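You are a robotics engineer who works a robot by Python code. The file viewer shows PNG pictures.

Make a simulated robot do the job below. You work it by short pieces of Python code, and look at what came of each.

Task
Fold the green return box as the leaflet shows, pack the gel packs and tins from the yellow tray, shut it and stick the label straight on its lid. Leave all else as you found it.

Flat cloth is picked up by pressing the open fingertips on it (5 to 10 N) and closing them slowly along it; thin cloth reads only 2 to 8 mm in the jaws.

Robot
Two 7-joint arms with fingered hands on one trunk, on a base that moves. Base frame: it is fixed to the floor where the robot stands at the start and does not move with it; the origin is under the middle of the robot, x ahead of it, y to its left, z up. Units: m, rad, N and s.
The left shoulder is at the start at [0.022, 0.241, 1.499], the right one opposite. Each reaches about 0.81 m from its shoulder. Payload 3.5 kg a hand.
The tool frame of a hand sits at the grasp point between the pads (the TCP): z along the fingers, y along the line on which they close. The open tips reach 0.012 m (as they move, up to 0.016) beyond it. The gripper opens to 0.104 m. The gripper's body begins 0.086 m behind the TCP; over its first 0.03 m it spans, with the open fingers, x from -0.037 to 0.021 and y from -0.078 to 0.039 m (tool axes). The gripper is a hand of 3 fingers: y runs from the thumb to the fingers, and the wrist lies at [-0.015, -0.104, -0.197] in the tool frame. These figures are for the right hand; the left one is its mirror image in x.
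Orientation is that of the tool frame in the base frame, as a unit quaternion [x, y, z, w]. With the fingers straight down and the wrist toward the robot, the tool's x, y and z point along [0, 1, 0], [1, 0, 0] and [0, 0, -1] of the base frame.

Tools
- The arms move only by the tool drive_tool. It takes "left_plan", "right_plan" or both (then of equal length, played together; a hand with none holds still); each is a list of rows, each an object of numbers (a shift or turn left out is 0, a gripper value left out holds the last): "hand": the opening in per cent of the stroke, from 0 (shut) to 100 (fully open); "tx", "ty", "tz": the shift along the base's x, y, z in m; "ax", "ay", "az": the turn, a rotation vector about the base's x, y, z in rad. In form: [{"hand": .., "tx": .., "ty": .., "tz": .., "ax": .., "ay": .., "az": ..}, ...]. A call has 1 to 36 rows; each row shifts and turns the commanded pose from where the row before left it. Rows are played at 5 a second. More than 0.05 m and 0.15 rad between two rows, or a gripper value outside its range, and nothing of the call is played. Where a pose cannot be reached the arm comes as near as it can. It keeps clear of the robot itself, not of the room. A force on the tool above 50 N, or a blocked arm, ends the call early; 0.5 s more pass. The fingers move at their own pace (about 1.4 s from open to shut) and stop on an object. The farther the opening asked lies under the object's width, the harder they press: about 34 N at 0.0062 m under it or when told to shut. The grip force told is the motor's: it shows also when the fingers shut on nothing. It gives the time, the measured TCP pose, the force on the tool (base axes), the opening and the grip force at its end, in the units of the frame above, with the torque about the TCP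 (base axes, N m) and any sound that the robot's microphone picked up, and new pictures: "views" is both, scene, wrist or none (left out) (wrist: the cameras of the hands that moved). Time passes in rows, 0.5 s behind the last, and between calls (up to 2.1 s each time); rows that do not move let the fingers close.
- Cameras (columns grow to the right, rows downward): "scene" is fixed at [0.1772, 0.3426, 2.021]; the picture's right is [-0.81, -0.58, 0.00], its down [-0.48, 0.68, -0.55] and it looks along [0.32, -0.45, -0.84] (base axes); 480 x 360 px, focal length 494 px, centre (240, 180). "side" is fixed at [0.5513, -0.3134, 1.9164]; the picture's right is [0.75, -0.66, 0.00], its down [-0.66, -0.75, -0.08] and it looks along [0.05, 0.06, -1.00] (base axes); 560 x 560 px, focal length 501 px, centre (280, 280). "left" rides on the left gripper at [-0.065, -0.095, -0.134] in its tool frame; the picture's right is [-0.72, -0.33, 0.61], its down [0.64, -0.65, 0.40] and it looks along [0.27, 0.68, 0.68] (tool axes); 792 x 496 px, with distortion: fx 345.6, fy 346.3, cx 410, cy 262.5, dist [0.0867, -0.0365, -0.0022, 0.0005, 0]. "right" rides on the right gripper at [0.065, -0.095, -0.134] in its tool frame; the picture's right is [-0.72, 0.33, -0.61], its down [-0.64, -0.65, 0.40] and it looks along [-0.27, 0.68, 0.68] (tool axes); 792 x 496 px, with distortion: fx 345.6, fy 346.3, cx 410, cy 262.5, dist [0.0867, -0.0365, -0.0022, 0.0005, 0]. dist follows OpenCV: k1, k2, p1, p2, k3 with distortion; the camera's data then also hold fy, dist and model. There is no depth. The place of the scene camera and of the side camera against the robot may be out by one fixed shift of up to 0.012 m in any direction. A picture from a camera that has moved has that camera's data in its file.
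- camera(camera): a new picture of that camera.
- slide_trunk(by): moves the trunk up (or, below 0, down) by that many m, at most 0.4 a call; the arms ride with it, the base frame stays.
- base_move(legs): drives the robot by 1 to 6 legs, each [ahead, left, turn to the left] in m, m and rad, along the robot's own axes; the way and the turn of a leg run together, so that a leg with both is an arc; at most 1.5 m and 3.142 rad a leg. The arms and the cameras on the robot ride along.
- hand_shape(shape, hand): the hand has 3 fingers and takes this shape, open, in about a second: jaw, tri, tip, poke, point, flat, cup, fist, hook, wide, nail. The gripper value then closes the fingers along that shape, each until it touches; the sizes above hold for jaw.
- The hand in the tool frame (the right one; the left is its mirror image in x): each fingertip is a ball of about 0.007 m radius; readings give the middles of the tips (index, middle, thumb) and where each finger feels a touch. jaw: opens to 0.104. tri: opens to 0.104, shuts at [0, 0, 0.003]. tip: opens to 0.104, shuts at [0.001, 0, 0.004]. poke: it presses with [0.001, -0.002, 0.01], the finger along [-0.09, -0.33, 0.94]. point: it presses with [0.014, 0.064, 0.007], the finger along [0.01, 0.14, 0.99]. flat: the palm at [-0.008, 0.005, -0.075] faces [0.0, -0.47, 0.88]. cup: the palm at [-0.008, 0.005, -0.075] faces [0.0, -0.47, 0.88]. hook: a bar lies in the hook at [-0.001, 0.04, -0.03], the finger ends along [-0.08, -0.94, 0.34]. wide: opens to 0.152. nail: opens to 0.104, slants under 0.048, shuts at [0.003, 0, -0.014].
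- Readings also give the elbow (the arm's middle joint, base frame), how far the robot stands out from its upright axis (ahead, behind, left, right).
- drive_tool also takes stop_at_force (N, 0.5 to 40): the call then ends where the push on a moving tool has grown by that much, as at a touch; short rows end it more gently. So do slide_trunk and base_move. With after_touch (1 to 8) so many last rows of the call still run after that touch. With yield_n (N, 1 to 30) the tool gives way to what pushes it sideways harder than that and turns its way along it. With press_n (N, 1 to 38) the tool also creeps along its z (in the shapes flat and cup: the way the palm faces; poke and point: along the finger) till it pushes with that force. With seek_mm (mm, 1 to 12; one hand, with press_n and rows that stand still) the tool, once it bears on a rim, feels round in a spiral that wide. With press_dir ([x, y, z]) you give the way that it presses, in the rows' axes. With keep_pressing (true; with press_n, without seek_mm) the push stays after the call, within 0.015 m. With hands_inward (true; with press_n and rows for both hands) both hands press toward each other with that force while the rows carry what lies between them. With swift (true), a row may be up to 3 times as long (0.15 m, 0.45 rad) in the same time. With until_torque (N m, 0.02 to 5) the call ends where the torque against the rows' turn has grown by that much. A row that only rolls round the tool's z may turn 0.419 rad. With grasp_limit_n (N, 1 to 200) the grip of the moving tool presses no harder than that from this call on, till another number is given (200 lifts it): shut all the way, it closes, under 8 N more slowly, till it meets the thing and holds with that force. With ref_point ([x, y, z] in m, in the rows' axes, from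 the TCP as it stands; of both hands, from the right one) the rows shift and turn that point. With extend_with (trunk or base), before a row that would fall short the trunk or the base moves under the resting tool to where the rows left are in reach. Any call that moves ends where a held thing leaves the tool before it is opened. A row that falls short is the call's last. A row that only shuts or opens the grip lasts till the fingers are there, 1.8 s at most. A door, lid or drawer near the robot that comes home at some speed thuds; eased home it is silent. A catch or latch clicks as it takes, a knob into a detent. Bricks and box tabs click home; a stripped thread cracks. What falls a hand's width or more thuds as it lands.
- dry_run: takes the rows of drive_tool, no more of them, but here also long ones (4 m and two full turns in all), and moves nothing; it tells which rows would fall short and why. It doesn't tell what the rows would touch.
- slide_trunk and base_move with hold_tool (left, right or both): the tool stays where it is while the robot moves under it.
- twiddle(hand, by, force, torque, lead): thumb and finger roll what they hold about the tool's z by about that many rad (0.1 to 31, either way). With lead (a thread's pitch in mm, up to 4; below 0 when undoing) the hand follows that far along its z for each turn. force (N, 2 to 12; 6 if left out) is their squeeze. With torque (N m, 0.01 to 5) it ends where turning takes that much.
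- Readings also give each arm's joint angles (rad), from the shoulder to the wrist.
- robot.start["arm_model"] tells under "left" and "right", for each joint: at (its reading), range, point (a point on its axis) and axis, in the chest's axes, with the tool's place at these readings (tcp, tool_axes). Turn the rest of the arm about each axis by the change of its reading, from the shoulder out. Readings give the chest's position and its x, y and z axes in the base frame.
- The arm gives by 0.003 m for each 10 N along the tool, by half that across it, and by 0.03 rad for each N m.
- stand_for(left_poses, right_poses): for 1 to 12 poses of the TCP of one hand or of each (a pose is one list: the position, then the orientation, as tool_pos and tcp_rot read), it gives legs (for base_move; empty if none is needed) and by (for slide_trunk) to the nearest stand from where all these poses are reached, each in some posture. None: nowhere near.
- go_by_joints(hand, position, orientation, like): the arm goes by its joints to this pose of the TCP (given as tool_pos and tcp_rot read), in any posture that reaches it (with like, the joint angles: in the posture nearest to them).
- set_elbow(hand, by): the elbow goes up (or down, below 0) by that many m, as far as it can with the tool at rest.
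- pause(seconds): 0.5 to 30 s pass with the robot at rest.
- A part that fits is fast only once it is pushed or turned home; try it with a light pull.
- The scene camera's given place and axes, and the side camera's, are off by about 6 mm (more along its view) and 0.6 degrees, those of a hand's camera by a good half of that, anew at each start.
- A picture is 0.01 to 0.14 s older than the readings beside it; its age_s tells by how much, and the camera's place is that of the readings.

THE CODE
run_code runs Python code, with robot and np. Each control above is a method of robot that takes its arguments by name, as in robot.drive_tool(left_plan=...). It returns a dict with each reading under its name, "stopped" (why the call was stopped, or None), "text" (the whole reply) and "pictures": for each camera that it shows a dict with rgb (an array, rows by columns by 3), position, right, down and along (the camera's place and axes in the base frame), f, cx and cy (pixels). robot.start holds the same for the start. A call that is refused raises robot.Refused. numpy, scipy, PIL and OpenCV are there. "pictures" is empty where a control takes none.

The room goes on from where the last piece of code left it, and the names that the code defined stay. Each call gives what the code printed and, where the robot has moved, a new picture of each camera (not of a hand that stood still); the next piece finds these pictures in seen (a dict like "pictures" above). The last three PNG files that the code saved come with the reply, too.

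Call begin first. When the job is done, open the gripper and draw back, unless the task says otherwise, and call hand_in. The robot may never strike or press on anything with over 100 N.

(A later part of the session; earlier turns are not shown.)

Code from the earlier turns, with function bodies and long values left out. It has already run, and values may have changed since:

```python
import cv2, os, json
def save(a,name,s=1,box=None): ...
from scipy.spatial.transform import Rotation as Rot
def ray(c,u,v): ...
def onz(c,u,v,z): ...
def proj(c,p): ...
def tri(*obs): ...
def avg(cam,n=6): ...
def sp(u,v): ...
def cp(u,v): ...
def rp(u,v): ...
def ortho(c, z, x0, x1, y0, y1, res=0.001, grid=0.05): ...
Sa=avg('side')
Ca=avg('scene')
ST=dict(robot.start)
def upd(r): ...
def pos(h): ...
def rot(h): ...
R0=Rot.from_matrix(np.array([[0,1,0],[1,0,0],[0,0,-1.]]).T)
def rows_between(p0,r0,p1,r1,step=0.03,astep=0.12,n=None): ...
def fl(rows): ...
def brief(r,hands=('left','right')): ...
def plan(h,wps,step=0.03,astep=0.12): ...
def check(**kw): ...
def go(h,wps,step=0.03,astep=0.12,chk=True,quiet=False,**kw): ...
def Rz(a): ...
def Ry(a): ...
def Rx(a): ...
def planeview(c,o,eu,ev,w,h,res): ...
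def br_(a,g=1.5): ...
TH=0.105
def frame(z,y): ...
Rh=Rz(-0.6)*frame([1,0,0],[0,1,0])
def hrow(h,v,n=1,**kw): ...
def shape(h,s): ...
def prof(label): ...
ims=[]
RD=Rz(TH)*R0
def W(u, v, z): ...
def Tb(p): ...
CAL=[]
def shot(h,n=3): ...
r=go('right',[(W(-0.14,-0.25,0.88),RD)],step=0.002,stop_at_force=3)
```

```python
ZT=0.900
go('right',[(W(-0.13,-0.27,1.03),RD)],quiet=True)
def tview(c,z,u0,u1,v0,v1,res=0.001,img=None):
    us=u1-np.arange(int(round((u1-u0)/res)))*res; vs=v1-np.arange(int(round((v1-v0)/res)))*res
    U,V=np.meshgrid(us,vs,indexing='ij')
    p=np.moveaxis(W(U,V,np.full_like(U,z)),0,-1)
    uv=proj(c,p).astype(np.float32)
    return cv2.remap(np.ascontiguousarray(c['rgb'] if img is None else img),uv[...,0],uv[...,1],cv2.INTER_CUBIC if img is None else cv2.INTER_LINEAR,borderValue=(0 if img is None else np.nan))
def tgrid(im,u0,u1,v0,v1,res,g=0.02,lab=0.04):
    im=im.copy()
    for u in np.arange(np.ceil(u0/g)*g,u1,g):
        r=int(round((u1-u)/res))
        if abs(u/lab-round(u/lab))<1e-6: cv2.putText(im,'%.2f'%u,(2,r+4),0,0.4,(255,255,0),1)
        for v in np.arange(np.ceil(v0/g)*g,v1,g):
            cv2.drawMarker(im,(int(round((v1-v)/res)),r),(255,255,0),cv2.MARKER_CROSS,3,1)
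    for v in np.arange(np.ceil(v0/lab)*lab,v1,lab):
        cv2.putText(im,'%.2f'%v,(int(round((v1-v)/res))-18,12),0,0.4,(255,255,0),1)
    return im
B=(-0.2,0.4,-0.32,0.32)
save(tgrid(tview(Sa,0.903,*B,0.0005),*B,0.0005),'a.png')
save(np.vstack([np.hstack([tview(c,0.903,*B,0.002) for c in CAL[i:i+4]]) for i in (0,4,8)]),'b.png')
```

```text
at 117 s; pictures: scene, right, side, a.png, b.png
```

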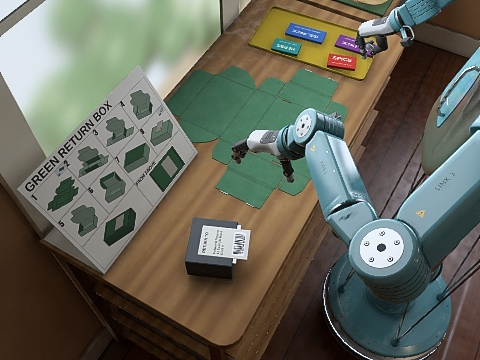

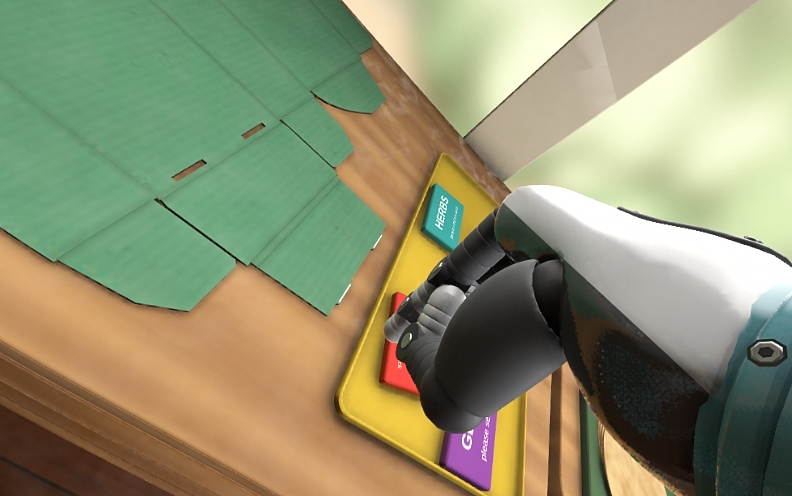

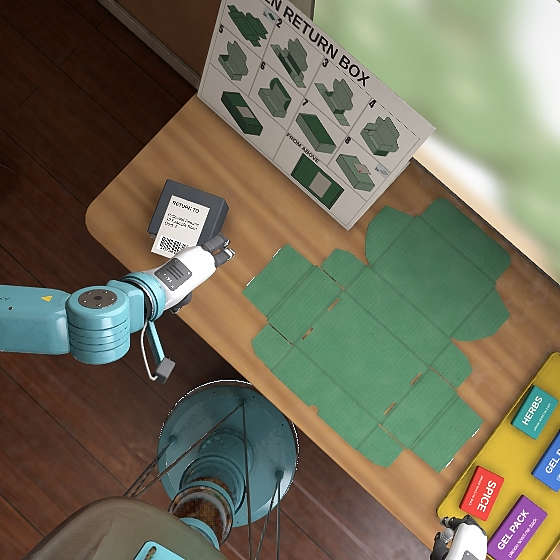

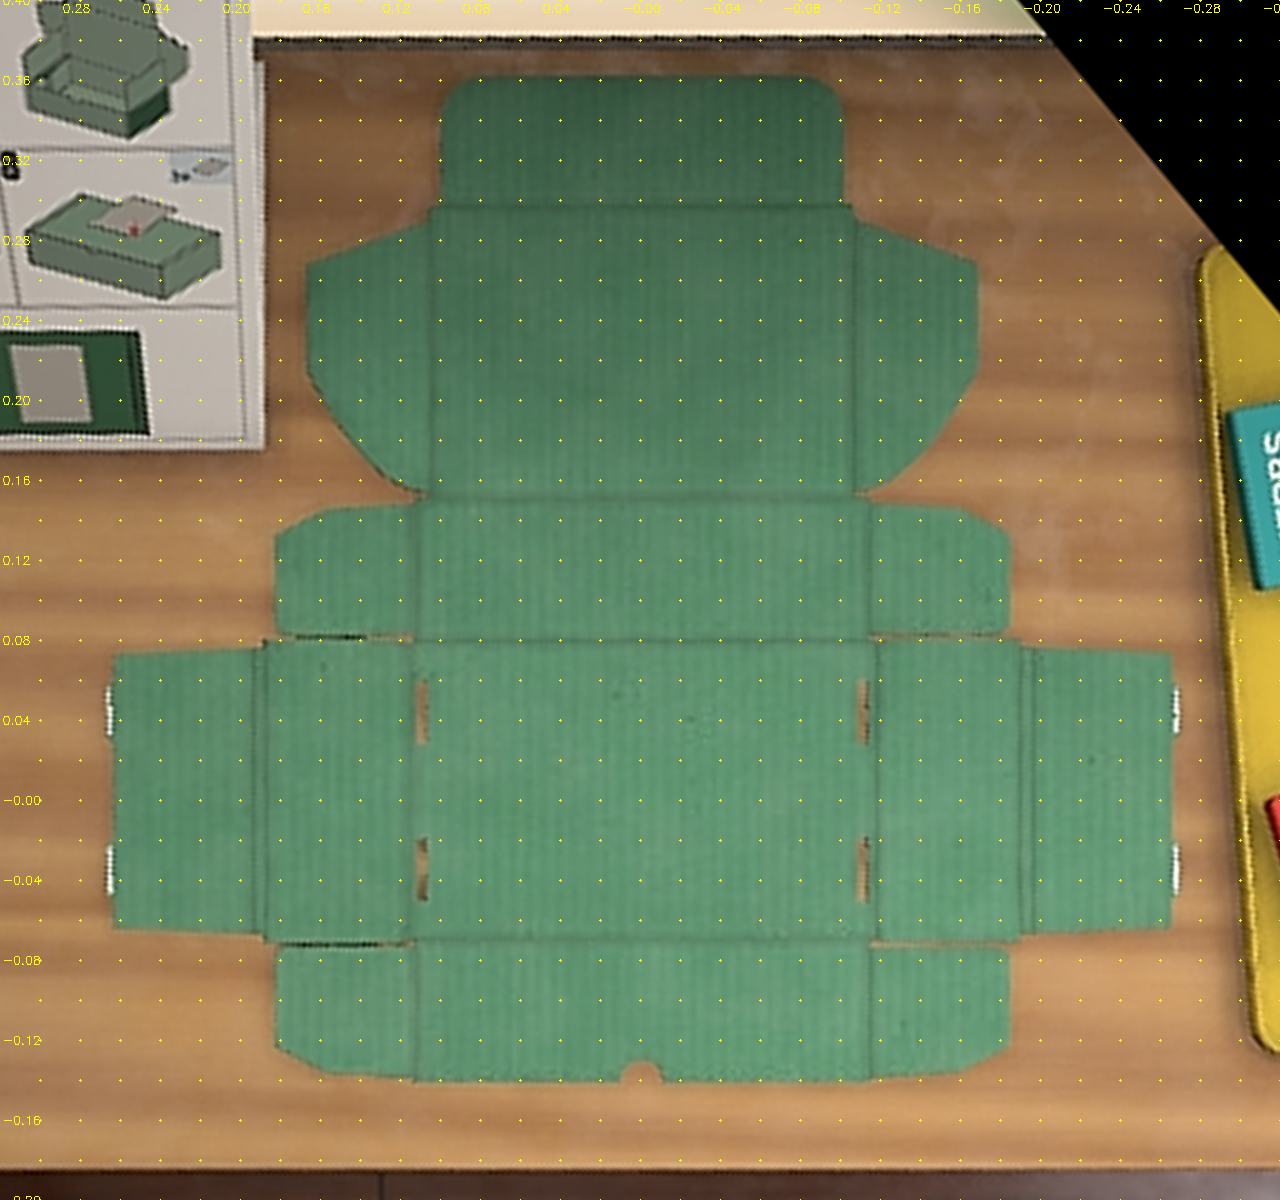

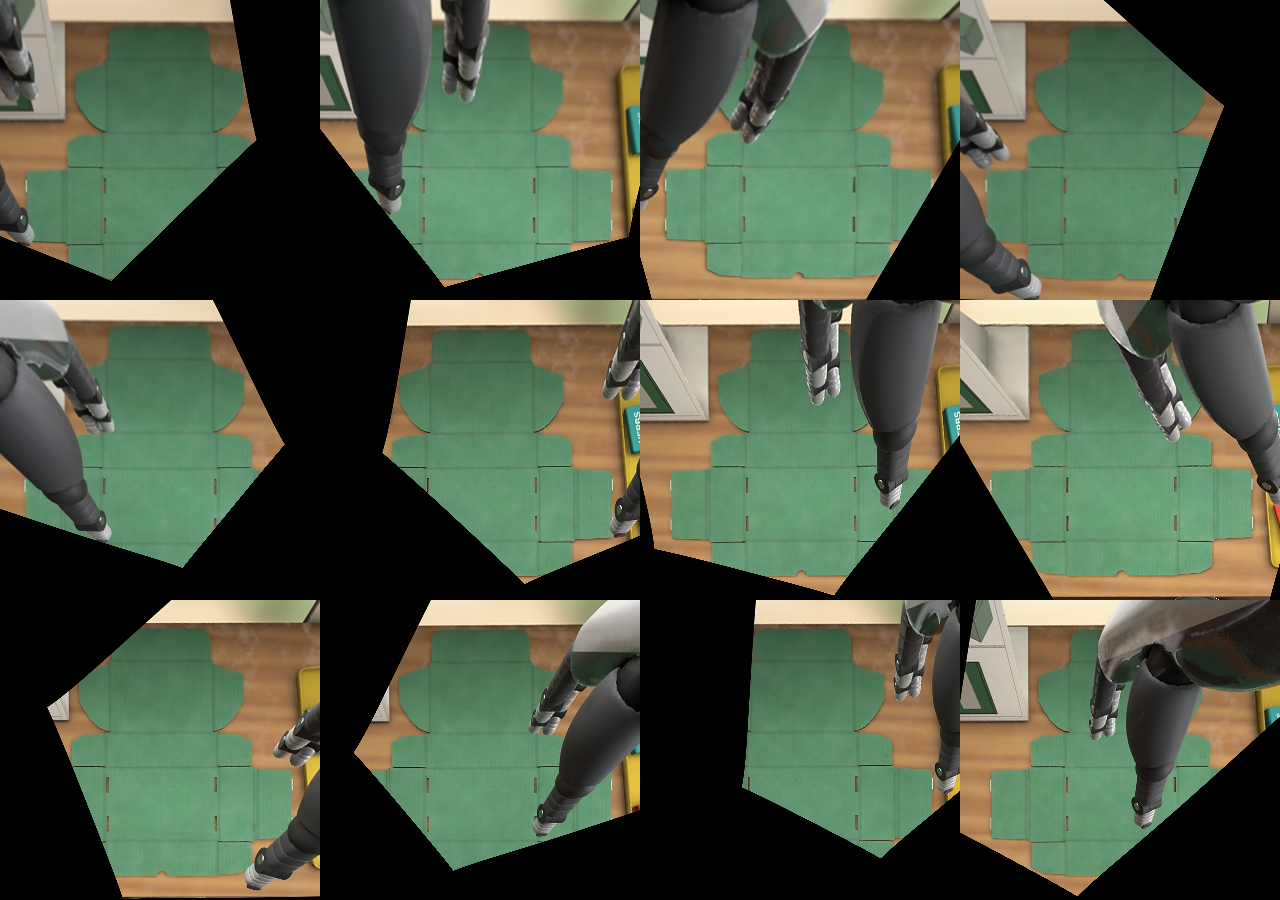

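```python
from scipy.optimize import least_squares
def green(c):
    a=c['rgb'].astype(np.float32); g=(a[...,1]-a[...,0])/(a[...,1]+a[...,0]+30)
    return np.clip((g+0.08)/0.22,0,1).astype(np.float32)
px=[(422,712),(422,870),(863,712),(863,870),(114,655),(114,928),(1172,654),(1172,927),(642,1068),(275,1046),(1011,1046),(275,535),(1011,535),(425,497),(860,497),(307,265),(978,264),(437,212),(848,212),(452,88),(832,88),(270,638),(1015,638),(270,943),(1015,943)]
F0=np.array([[0.4-y*0.0005,0.32-x*0.0005] for x,y in px])
DL={k:np.zeros(6) for k in ('left','right','side','scene')}
def fix(c,name,d=None):
    d=DL[name] if d is None else d
    c0=c.get('raw',c)
    M=np.array([c0['right'],c0['down'],c0['along']]).T
    u_,s_,v_=np.linalg.svd(M); M=u_@v_
    M2=M@Rot.from_rotvec(d[3:6]).as_matrix()
    o=dict(c0); o['raw']=c0; o['position']=np.array(c0['position'])+M@d[:3]; o['right'],o['down'],o['along']=M2.T
    return o
views=[(Sa,'side'),(Ca,'scene')]+[(c,c['hand']) for c in CAL]
ZB=0.903
def match():
    obs=[];res=0.0005;hw=0.018
    ref=fix(Sa,'side');gref=green(Sa)
    for k,(u,v) in enumerate(F):
        t=tview(ref,ZB,u-hw,u+hw,v-hw,v+hw,res,img=gref)
        for i,(c,n) in enumerate(views):
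            cc=fix(c,n); s=SW
            im=tview(cc,ZB,u-hw-s,u+hw+s,v-hw-s,v+hw+s,res,img=GR[i])
            if np.isnan(im).any(): continue
            m=cv2.matchTemplate(im,t,cv2.TM_CCOEFF_NORMED); _,mx,_,loc=cv2.minMaxLoc(m)
            if mx<0.85 or min(loc)==0 or max(loc)>=m.shape[0]-1: continue
            p=W(u+s-loc[1]*res,v+s-loc[0]*res,ZB)
            obs.append((i,k,proj(cc,p)))
    return obs
GR=[green(c) for c,n in views]
names=['left','right','side','scene']
F=F0.copy()
for SW in (0.02,0.005):
    obs=match()
    def resid(x):
        cams=[fix(c,n,x[6*names.index(n):6*names.index(n)+6]) for c,n in views]
        Fp=x[24:].reshape(-1,2); r=[]
        for i,k,uv in obs: r+=list(proj(cams[i],W(*Fp[k],ZB))-uv)
        pri=np.concatenate([x[0:3]/0.003,x[3:6]/0.006,x[6:9]/0.003,x[9:12]/0.006,x[12:15]/0.01,x[15:18]/0.01,x[18:21]/0.01,x[21:24]/0.01])*0.7
        return np.concatenate([r,pri])
    x0=np.concatenate([DL[n] for n in names]+[F.ravel()])
    sol=least_squares(resid,x0,loss='soft_l1',x_scale=0.001)
    for j,n in enumerate(names): DL[n]=sol.x[6*j:6*j+6]
    F=sol.x[24:].reshape(-1,2)
    r=resid(sol.x)[:-24].reshape(-1,2)
    print(len(obs),DL,np.sqrt((r**2).sum(1)).mean())
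    print([(i,sum(o[0]==i for o in obs),np.round(np.mean([r[j] for j,o in enumerate(obs) if o[0]==i],0),1).tolist()) for i in range(len(views))])
print(F)
```

```text
174 {'left': array([-0.0006, -0.0024,  0.0043,  0.0008,  0.0033, -0.0018]), 'right': array([ 0.0001, -0.0045, -0.0071, -0.0071,  0.0028,  0.0002]), 'side': array([-0.006 ,  0.0102,  0.0025,  0.0014, -0.003 , -0.    ]), 'scene': array([ 0.0002, -0.0027,  0.0003,  0.005 , -0.0003,  0.0003])} 0.8310421276405956
[(0, 25, [-0.0, 0.0]), (1, 14, [0.2, 0.7]), (2, 13, [0.5, 0.1]), (3, 13, [-0.3, 0.4]), (4, 18, [-0.1, -0.4]), (5, 14, [-0.4, 0.0]), (6, 6, [-1.8, 2.6]), (7, 8, [0.8, -0.2]), (8, 12, [0.7, -0.1]), (9, 16, [-0.2, 0.1]), (10, 15, [-0.5, 0.9]), (11, 4, [1.8, 2.1]), (12, 7, [-0.1, 0.4]), (13, 9, [-0.5, -0.7])]
201 {'left': array([-0.0009, -0.0018,  0.0053,  0.0016,  0.0052, -0.0029]), 'right': array([-0.0002, -0.004 , -0.0063, -0.0057,  0.0025,  0.001 ]), 'side': array([-0.0058,  0.0081,  0.0046, -0.001 , -0.0031, -0.0001]), 'scene': array([ 0.0019, -0.0001,  0.0025,  0.0069, -0.0014, -0.0021])} 0.5243454359279552
[(0, 25, [0.0, 0.0]), (1, 22, [-0.0, -0.0]), (2, 13, [0.6, 0.2]), (3, 12, [-0.2, 0.2]), (4, 18, [-0.2, -0.5]), (5, 14, [0.1, 0.1]), (6, 8, [-0.2, 0.3]), (7, 13, [0.7, -0.2]), (8, 16, [0.5, -0.0]), (9, 17, [-0.1, 0.2]), (10, 14, [-0.7, 0.7]), (11, 9, [0.2, -0.5]), (12, 8, [-0.5, 0.4]), (13, 12, [-0.4, -0.6])]
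[[ 0.0306  0.1092]
 [-0.0482  0.1091]
 [ 0.0308 -0.109 ]
 [-0.0476 -0.1086]
 [ 0.0595  0.2621]
 [-0.0773  0.2627]
 [ 0.0603 -0.262 ]
 [-0.0758 -0.2619]
 [-0.1463  0.0005]
 [-0.1349  0.1837]
 [-0.1351 -0.1815]
 [ 0.1191  0.1828]
 [ 0.1196 -0.1824]
 [ 0.1378  0.1107]
 [ 0.1384 -0.1102]
 [ 0.2533  0.1672]
 [ 0.2538 -0.1659]
 [ 0.2793  0.1029]
 [ 0.2795 -0.1019]
 [ 0.3409  0.0953]
 [ 0.3411 -0.0937]
 [ 0.068   0.1858]
 [ 0.0688 -0.1845]
 [-0.0849  0.1858]
 [-0.084  -0.1849]]
at 117 s; pictures: none, as the robot has not moved
```

```python
def cam(name,n=1):
    c=avg(name,n) if n>1 else robot.camera(camera=name)['pictures'][name]
    return fix(c,name)
B=(-0.17,0.16,-0.29,0.03)
im=tview(fix(CAL[8],'right'),ZB,*B,0.00025)
save(tgrid(im,*B,0.00025,0.01,0.02),'a.png')
B=(0.06,0.36,-0.22,0.1)
im=tview(fix(CAL[10],'right'),ZB,*B,0.00025)
save(tgrid(im,*B,0.00025,0.01,0.02),'b.png')
Rn=cam('right',4)
B=(-0.15,0.15,-0.30,-0.08)
save(tgrid(tview(Rn,ZB,*B,0.0002),*B,0.0002,0.01,0.02),'c.png')
```

```text
at 120 s; pictures: a.png, b.png, c.png
```

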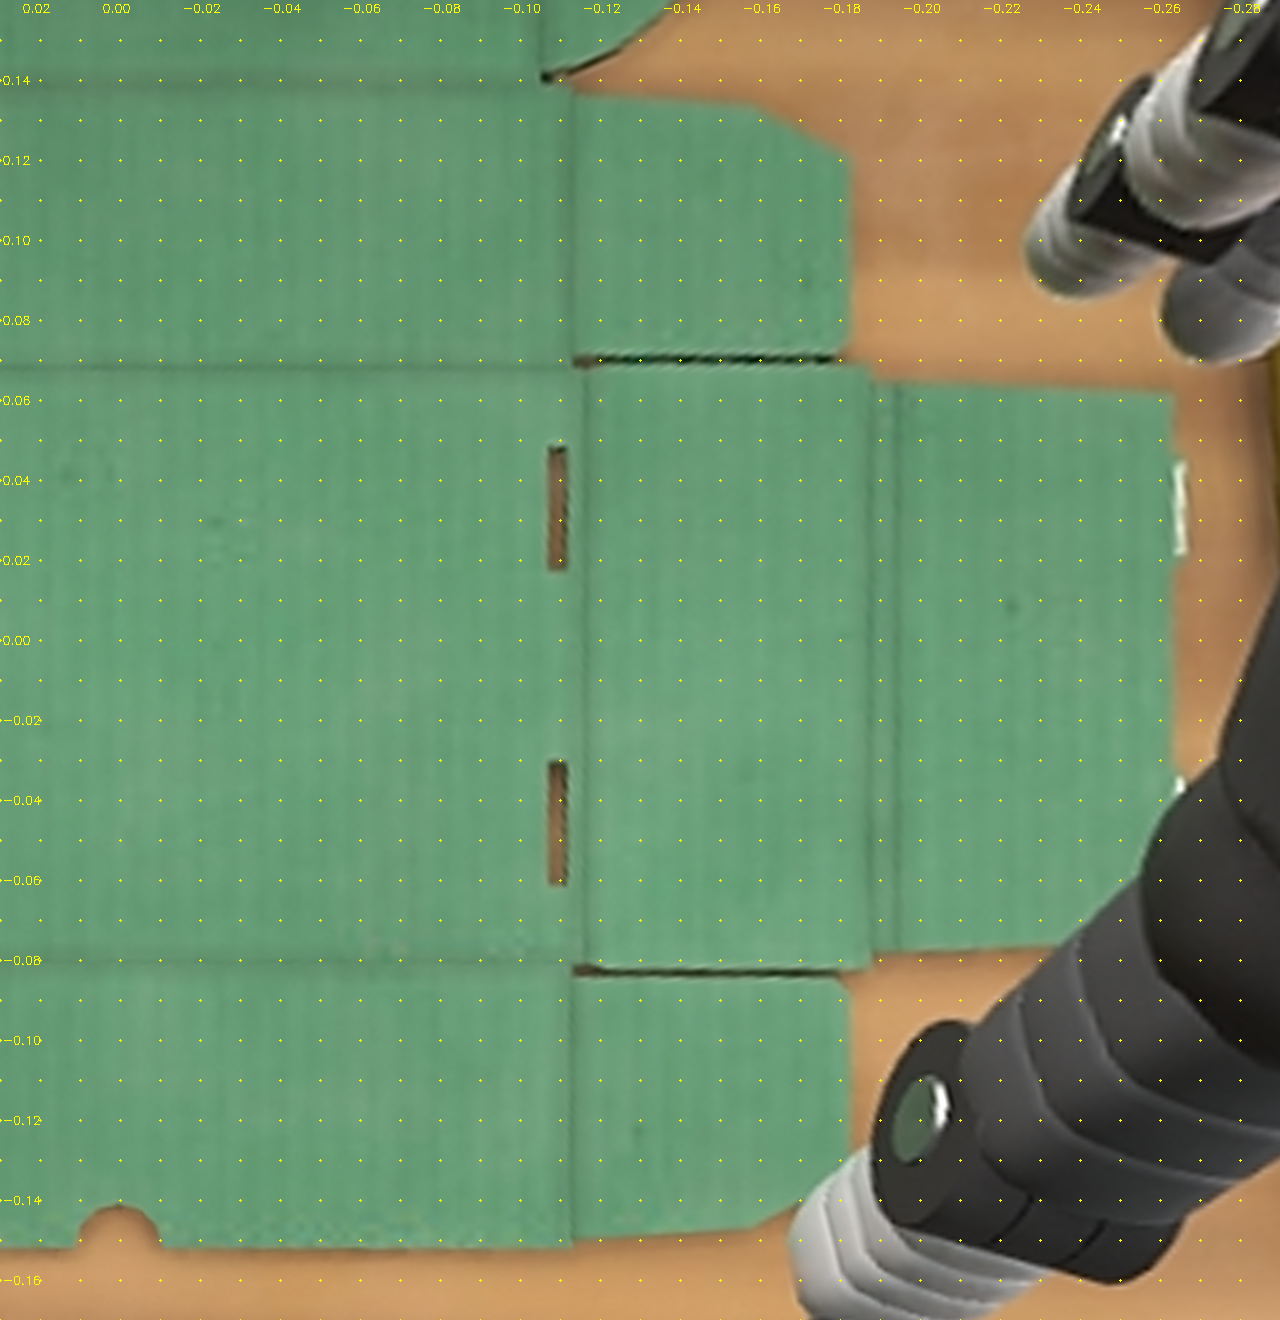

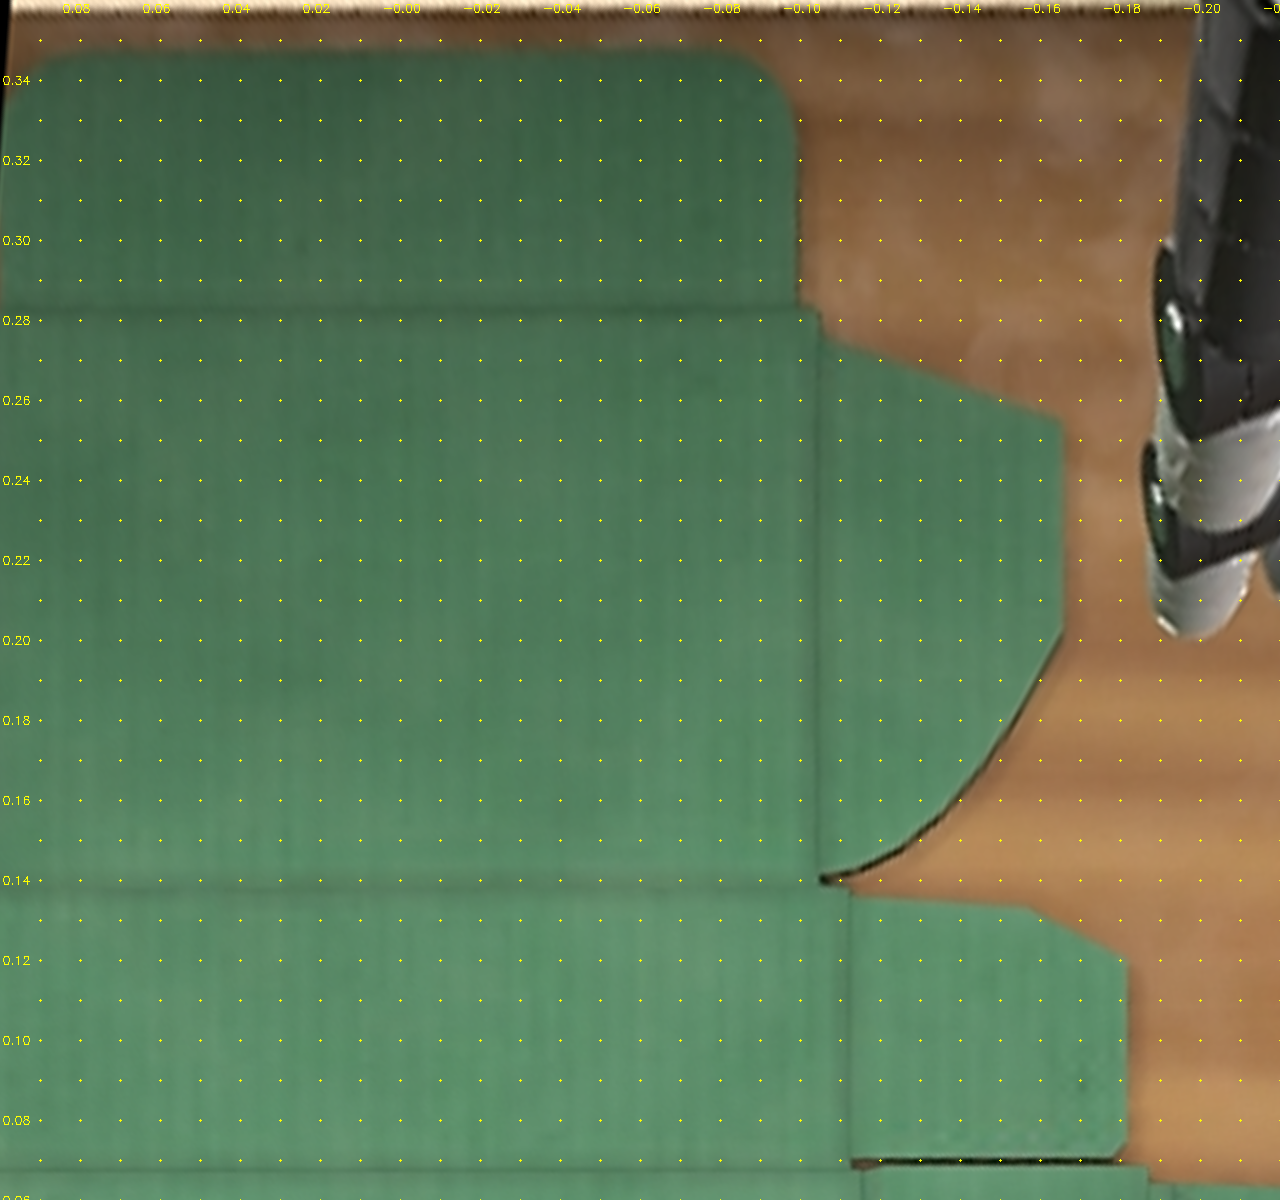

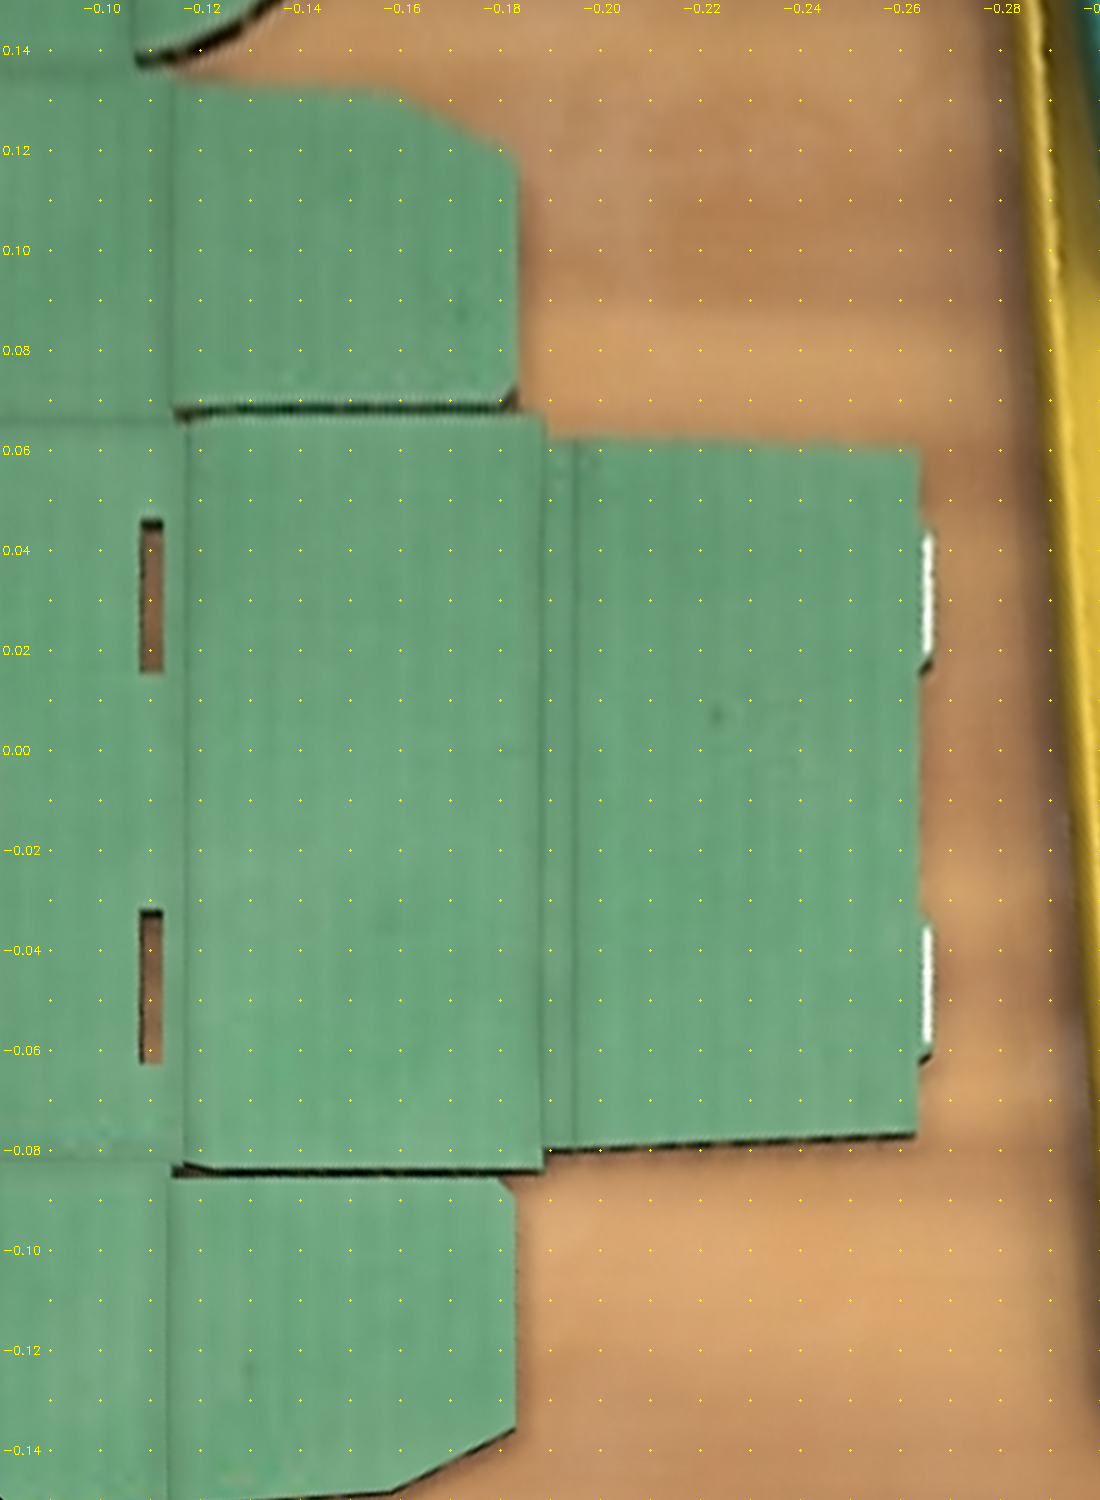

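```python
PAN={}
def addp(n,par,poly,pt=None,ax=None): PAN[n]=dict(par=par,poly=np.array(poly,float),pt=None if pt is None else np.array([*pt,0.]),ax=None if ax is None else np.array([*ax,0.]))
addp('base',None,[(-.074,-.1165),(-.074,.1165),(.074,.1165),(.074,-.1165)])
addp('F','base',[(-.074,-.1135),(-.074,.1135),(-.145,.1135),(-.145,.01),(-.135,.0),(-.145,-.01),(-.145,-.1135)],(-.074,0),(0,1))
addp('B','base',[(.074,-.1135),(.074,.1135),(.144,.1135),(.144,-.1135)],(.074,0),(0,-1))
addp('lid','B',[(.144,-.105),(.144,.105),(.289,.105),(.289,-.105)],(.144,0),(0,-1))
addp('tuck','lid',[(.289,-.099),(.289,.099),(.335,.099),(.348,.094),(.353,.081),(.353,-.081),(.348,-.094),(.335,-.099)],(.289,0),(0,-1))
for s,n in ((1,'L'),(-1,'R')):
    ear=[(.0765,.1135),(.0765,.18),(.08,.183),(.1275,.183),(.14,.158),(.143,.1135)]
    addp('eF'+n,'F',[(-a,s*b) for a,b in ear],(0,s*.1135),(s,0))
    addp('eB'+n,'B',[(a,s*b) for a,b in ear],(0,s*.1135),(s,0))
    addp('S'+n,'base',[(-.0755,s*.1165),(.0755,s*.1165),(.0755,s*.188),(-.0755,s*.188)],(0,s*.1165),(s,0))
    addp('T'+n,'S'+n,[(-.071,s*.188),(.071,s*.188),(.071,s*.1945),(-.071,s*.1945)],(0,s*.188),(s,0))
    addp('I'+n,'T'+n,[(-.071,s*.1945),(.071,s*.1945),(.068,s*.263),(-.068,s*.263)],(0,s*.1945),(s,0))
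    addp('w'+n,'lid',[(a,s*b) for a,b in [(.146,.105),(.148,.114),(.155,.126),(.17,.141),(.188,.153),(.208,.166),(.26,.166),(.282,.105)]],(0,s*.105),(s,0))
BX=dict(u=-0.0080,v=0.0002,yaw=0.001); ANG={k:0. for k in PAN}
def BW(a,b,z,bx=None):  # box frame (z above table) -> base
    bx=bx or BX; c,s=np.cos(bx['yaw']),np.sin(bx['yaw'])
    return W(bx['u']+a*c-b*s,bx['v']+a*s+b*c,ZT+z)
def WB(p):
    t=Tb(p); d=t-np.array([BX['u'],BX['v'],ZT]); return Rz(-BX['yaw']).apply(d)
def pantf(n,ang):
    p=PAN[n]
    if p['par'] is None: return np.eye(3),np.array([0,0,0.0015])
    M,t=pantf(p['par'],ang); Q=Rot.from_rotvec(p['ax']*np.radians(ang[n])).as_matrix()
    return M@Q,M@(p['pt']-Q@p['pt'])+t
def panpts(n,ang=None,pts=None):
    M,t=pantf(n,ang or ANG); pl=PAN[n]['poly'] if pts is None else np.array(pts,float).reshape(-1,2)
    return np.c_[pl,np.zeros(len(pl))]@M.T+t
def overlay(c,ang=None,s=1,box=None,col=(255,255,0),only=None,gain=1):
    im=br_(c['rgb'],gain).astype(np.uint8); x0=y0=0
    if box: im=im[box[1]:box[3],box[0]:box[2]]; x0,y0=box[:2]
    im=np.ascontiguousarray(cv2.resize(im,None,fx=s,fy=s,interpolation=cv2.INTER_CUBIC))
    for n in (PAN if only is None else only):
        q=panpts(n,ang); q=np.vstack([q,q[:1]])
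        d=np.vstack([np.linspace(q[i],q[i+1],max(2,int(np.linalg.norm(q[i+1]-q[i])/0.004))) for i in range(len(q)-1)])
        uv=proj(c,BW(*d.T).T)
        for u,v in uv:
            if abs(u)<3000 and abs(v)<3000: cv2.circle(im,(int(round((u-x0+.5)*s-.5)),int(round((v-y0+.5)*s-.5))),1,col,-1)
    return im
def RB(yaw=0,pitch=0,roll=0): # box-aligned, fingers down; pitch>0 tips fingers toward wrist side, roll about hand's forward axis
    return Rz(TH+BX['yaw']+yaw)*Rx(roll)*Ry(pitch)*R0
hrow('left',45)
go('left',[(BW(-0.01,0.07,0.10),RB(-1.2))])
go('left',[(BW(-0.01,0.07,0.025),RB(-1.2))])
shape('right','nail'); hrow('right',50)
go('right',[(BW(-0.13,-0.06,0.06),RB(0))])
print(ST['text'])
save(overlay(cam('right'),s=1.6),'a.png'); save(overlay(cam('left'),s=1.6),'b.png')
```

```text
time: 126.0 | Ltool_pos: [0.5945, -0.4066, 1.0005] | Ltcp_rot: [0.972, 0.237, 0.0, 0.002] | Lforce: [0.9, 0.5, 0.8] | Lwrist_torque: [0.02, 0.03, -0.02] | Lwidth: 0.0466 | Lgrasp_force: 0.1
DRY: left hand would fall short: row 3 (row 3: the arm is stretched; short by 0.009 m and 0.0 rad; the last pose is in reach with the trunk moved by -0.1 m; with extend_with the robot looks for a place from which the rows are in reach)
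left fingertips at the last pose, as now bent (base frame): [[0.604, -0.437, 0.921], [0.619, -0.429, 0.921], [0.581, -0.379, 0.922]]
Traceback (most recent call last):
  File "code16", line 46, in <module>
    go('left',[(BW(-0.01,0.07,0.025),RB(-1.2))])
    ~~^^^^^^^^^^^^^^^^^^^^^^^^^^^^^^^^^^^^^^^^^^
  File "code5", line 28, in go
    if chk and len(rows)<=36 and not check(**{h+'_plan':rows}): raise Exception('dry run short')
                                                                ^^^^^^^^^^^^^^^^^^^^^^^^^^^^^^^^
Exception: dry run short
at 126 s; pictures: scene, left, side
```

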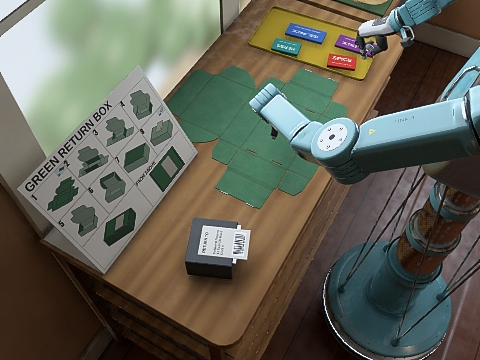

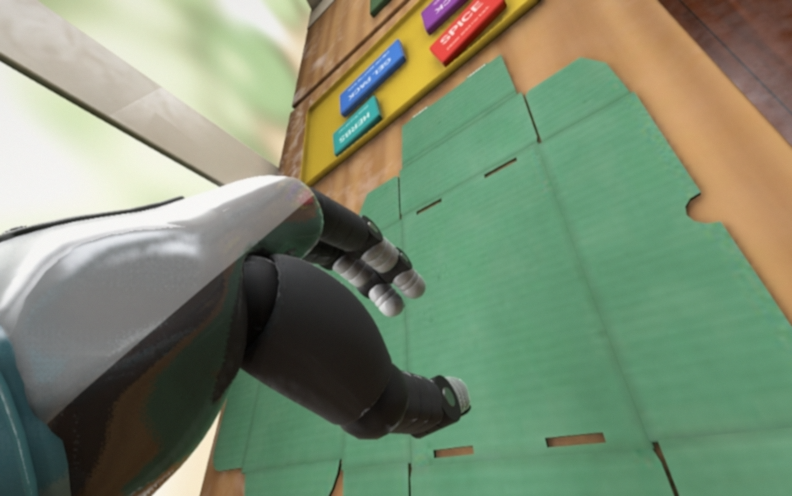

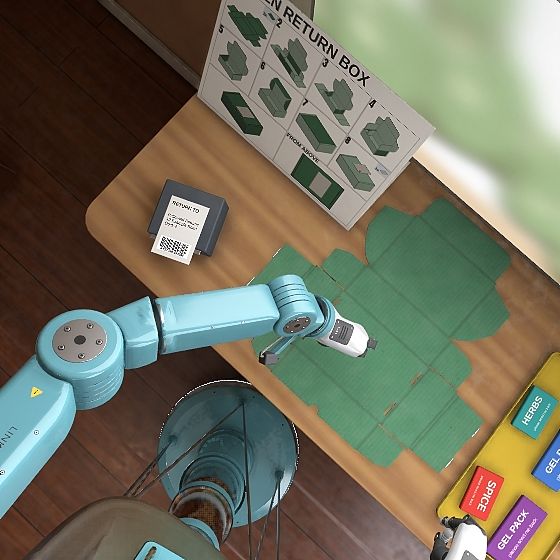

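```python
go('left',[(BW(-0.04,0.10,0.13),RB(-1.0))],quiet=True)
go('right',[(BW(-0.10,-0.22,0.14),RB(0.2))],quiet=True)
r=upd(robot.slide_trunk(by=-0.16,hold_tool='both'))
print(r['text'])
```

```text
time: 130.7
left_tool_pos: [0.5621, -0.3803, 1.03]
left_tcp_rot: [0.944, 0.331, 0.001, -0.003]
left_force: [-0.4, 0.3, -0.1]
left_wrist_torque: [0.0, 0.0, -0.01]
left_width: 0.0466
left_grasp_force: 0.0
left_shape: jaw
left_fingertips: [[-0.0067, 0.0305, 0.0047], [0.011, 0.0299, 0.0043], [-0.0002, -0.0326, 0.0028]]
left_joint angles: [1.176, 0.726, -1.363, 1.826, 1.183, -0.923, 0.077]
left_elbow: [0.3323, -0.0805, 1.2424]
right_tool_pos: [0.5362, -0.7047, 1.0406]
right_tcp_rot: [0.593, 0.806, 0.001, 0.0]
right_force: [0.4, 0.6, 0.3]
right_wrist_torque: [0.05, 0.03, 0.01]
right_width: 0.0001
right_grasp_force: 0.1
right_shape: poke
right_fingertips: [[0.0024, -0.0002, 0.0029], [-0.009, -0.0039, -0.0464], [0.006, -0.0027, -0.0405]]
right_joint angles: [0.82, 1.114, -1.082, 2.323, 0.634, -1.232, 1.004]
right_elbow: [0.3217, -1.0051, 1.2358]
trunk travel left (down, up): [-0.434, 0.32]
robot x, y, heading: [0.1147, -0.5256, 0.106]
stands out: [0.513, 0.24, 0.488, 0.568]
chest position: [0.1296, -0.5224, 1.3398]
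chest axes: [[0.9932, 0.107, -0.0455], [-0.1071, 0.9942, 0.0], [0.0453, 0.0049, 0.999]]
at 131 s; pictures: scene, right, left, side
```

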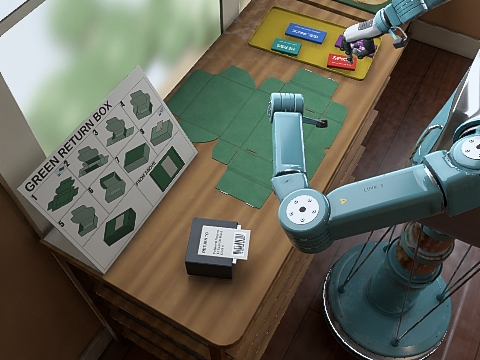

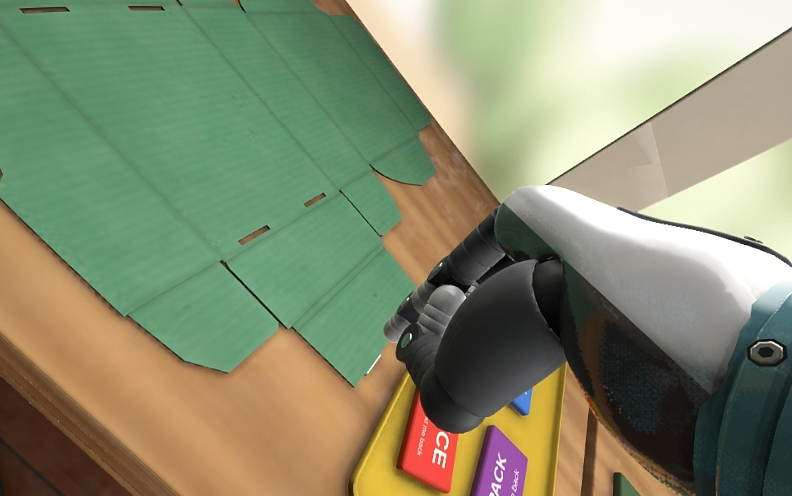

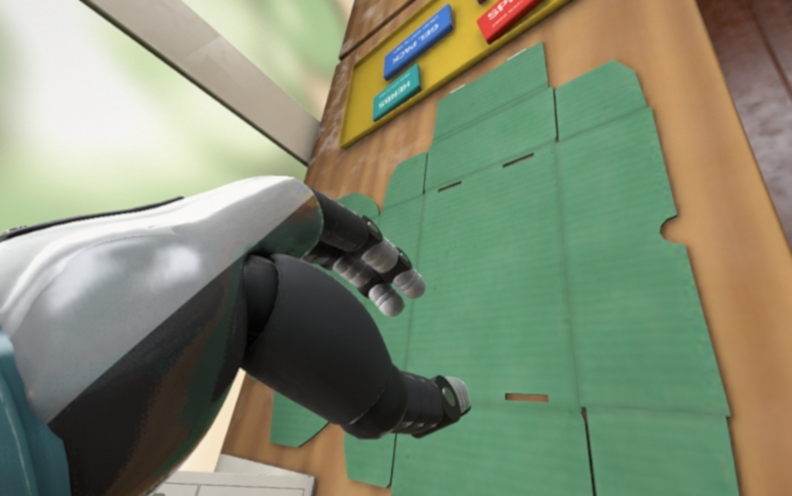

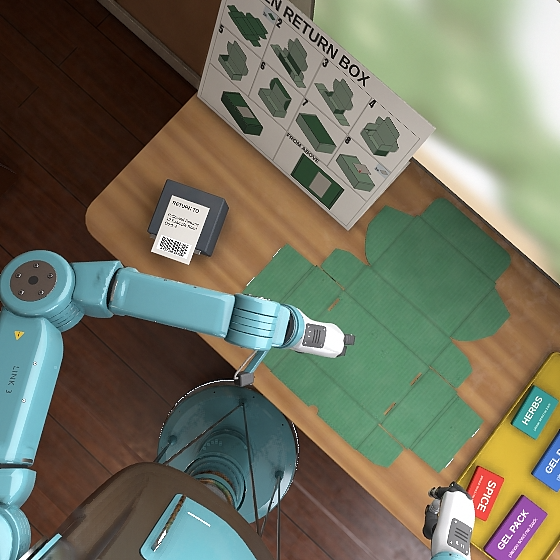

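```python
def hold(h,N=7,n=6):
    r=upd(robot.drive_tool(**{h+'_plan':[{'tz':0.0}]*n},press_n=N,keep_pressing=True,press_dir=[0,0,-1])); brief(r,(h,)); return r
go('left',[(BW(0.0,0.07,0.06),RB(-1.2)),(BW(0.0,0.07,0.022),RB(-1.2))],quiet=True)
go('left',[(BW(0.0,0.07,0.008),RB(-1.2))],step=0.002,stop_at_force=2)
hold('left',7)
shape('right','nail'); hrow('right',48)
go('right',[(BW(-0.135,-0.06,0.10),RB(0)),(BW(-0.135,-0.06,0.02),RB(0))])
print(ST['text'])
save(overlay(cam('right'),s=1.6),'a.png'); save(overlay(cam('left'),s=1.6),'b.png')
```

```text
time: 133.9 | Ltool_pos: [0.6055, -0.4051, 0.9155] | Ltcp_rot: [0.972, 0.233, 0.0, 0.001] | Lforce: [-0.7, 0.1, 0.3] | Lwrist_torque: [-0.02, -0.01, 0.01] | Lwidth: 0.046 | Lgrasp_force: 0.1 | Ltouch: [-, -, [-0.0035, -0.0355, 0.0114]] | stopped in row 6 (left hand): the force on the tool changed by as much as was asked; the commanded pose now lies on the row's line, as far along as the tool got
time: 135.4 | Ltool_pos: [0.6058, -0.405, 0.9151] | Ltcp_rot: [0.972, 0.233, 0.0, 0.001] | Lforce: [-0.6, 0.0, 5.7] | Lmean force: [-1.14, 0.66, 6.12] | Lstill pressing with: 7 | Lwrist_torque: [-0.08, -0.06, -0.05] | Lwidth: 0.0474 | Lgrasp_force: 0.1 | Ltouch: [[-0.0095, 0.0322, 0.0122], [0.0086, 0.03, 0.0112], [-0.0043, -0.0347, 0.0121]]
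time: 140.1 | Rtool_pos: [0.4847, -0.5494, 0.9193] | Rtcp_rot: [0.668, 0.745, 0.0, 0.0] | Rforce: [-0.4, -0.2, -0.6] | Rwrist_torque: [0.04, 0.03, 0.02] | Rwidth: 0.0495 | Rgrasp_force: 0.1
time: 140.1
left_tool_pos: [0.6053, -0.4063, 0.9145]
left_tcp_rot: [0.972, 0.233, 0.001, 0.005]
left_force: [0.3, 0.6, 9.1]
left_still pressing with: 7
left_wrist_torque: [-0.03, 0.0, 0.06]
left_width: 0.0481
left_grasp_force: 0.1
left_shape: jaw
left_fingertips: [[-0.006, 0.0316, 0.0032], [0.0109, 0.0312, 0.0032], [-0.0007, -0.0326, 0.0028]]
left_touch: [[-0.0104, 0.0334, 0.012], -, [-0.005, -0.0373, 0.0107]]
left_joint angles: [1.03, 0.449, -1.375, 1.26, 1.433, -0.757, -0.571]
left_elbow: [0.3531, -0.1523, 1.1854]
right_tool_pos: [0.4847, -0.5494, 0.9193]
right_tcp_rot: [0.668, 0.745, 0.0, 0.0]
right_force: [-0.4, -0.2, -0.6]
right_wrist_torque: [0.04, 0.03, 0.02]
right_width: 0.0495
right_grasp_force: 0.1
right_shape: nail
right_fingertips: [[0.0015, 0.0316, -0.0131], [-0.009, -0.0039, -0.0464], [0.0007, -0.0318, -0.0147]]
right_joint angles: [0.67, 0.48, -1.388, 2.035, 0.065, -1.559, 1.407]
right_elbow: [0.3532, -0.8553, 1.1147]
right joints allow a turn about the tool's z of: [0.698, -1.396]
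trunk travel left (down, up): [-0.434, 0.32]
robot x, y, heading: [0.1147, -0.5255, 0.108]
stands out: [0.545, 0.24, 0.417, 0.416]
chest position: [0.1292, -0.5224, 1.3396]
chest axes: [[0.9932, 0.107, -0.0453], [-0.1072, 0.9942, -0.0001], [0.045, 0.0049, 0.999]]
at 140 s; pictures: scene, right, left, side, a.png, b.png
```

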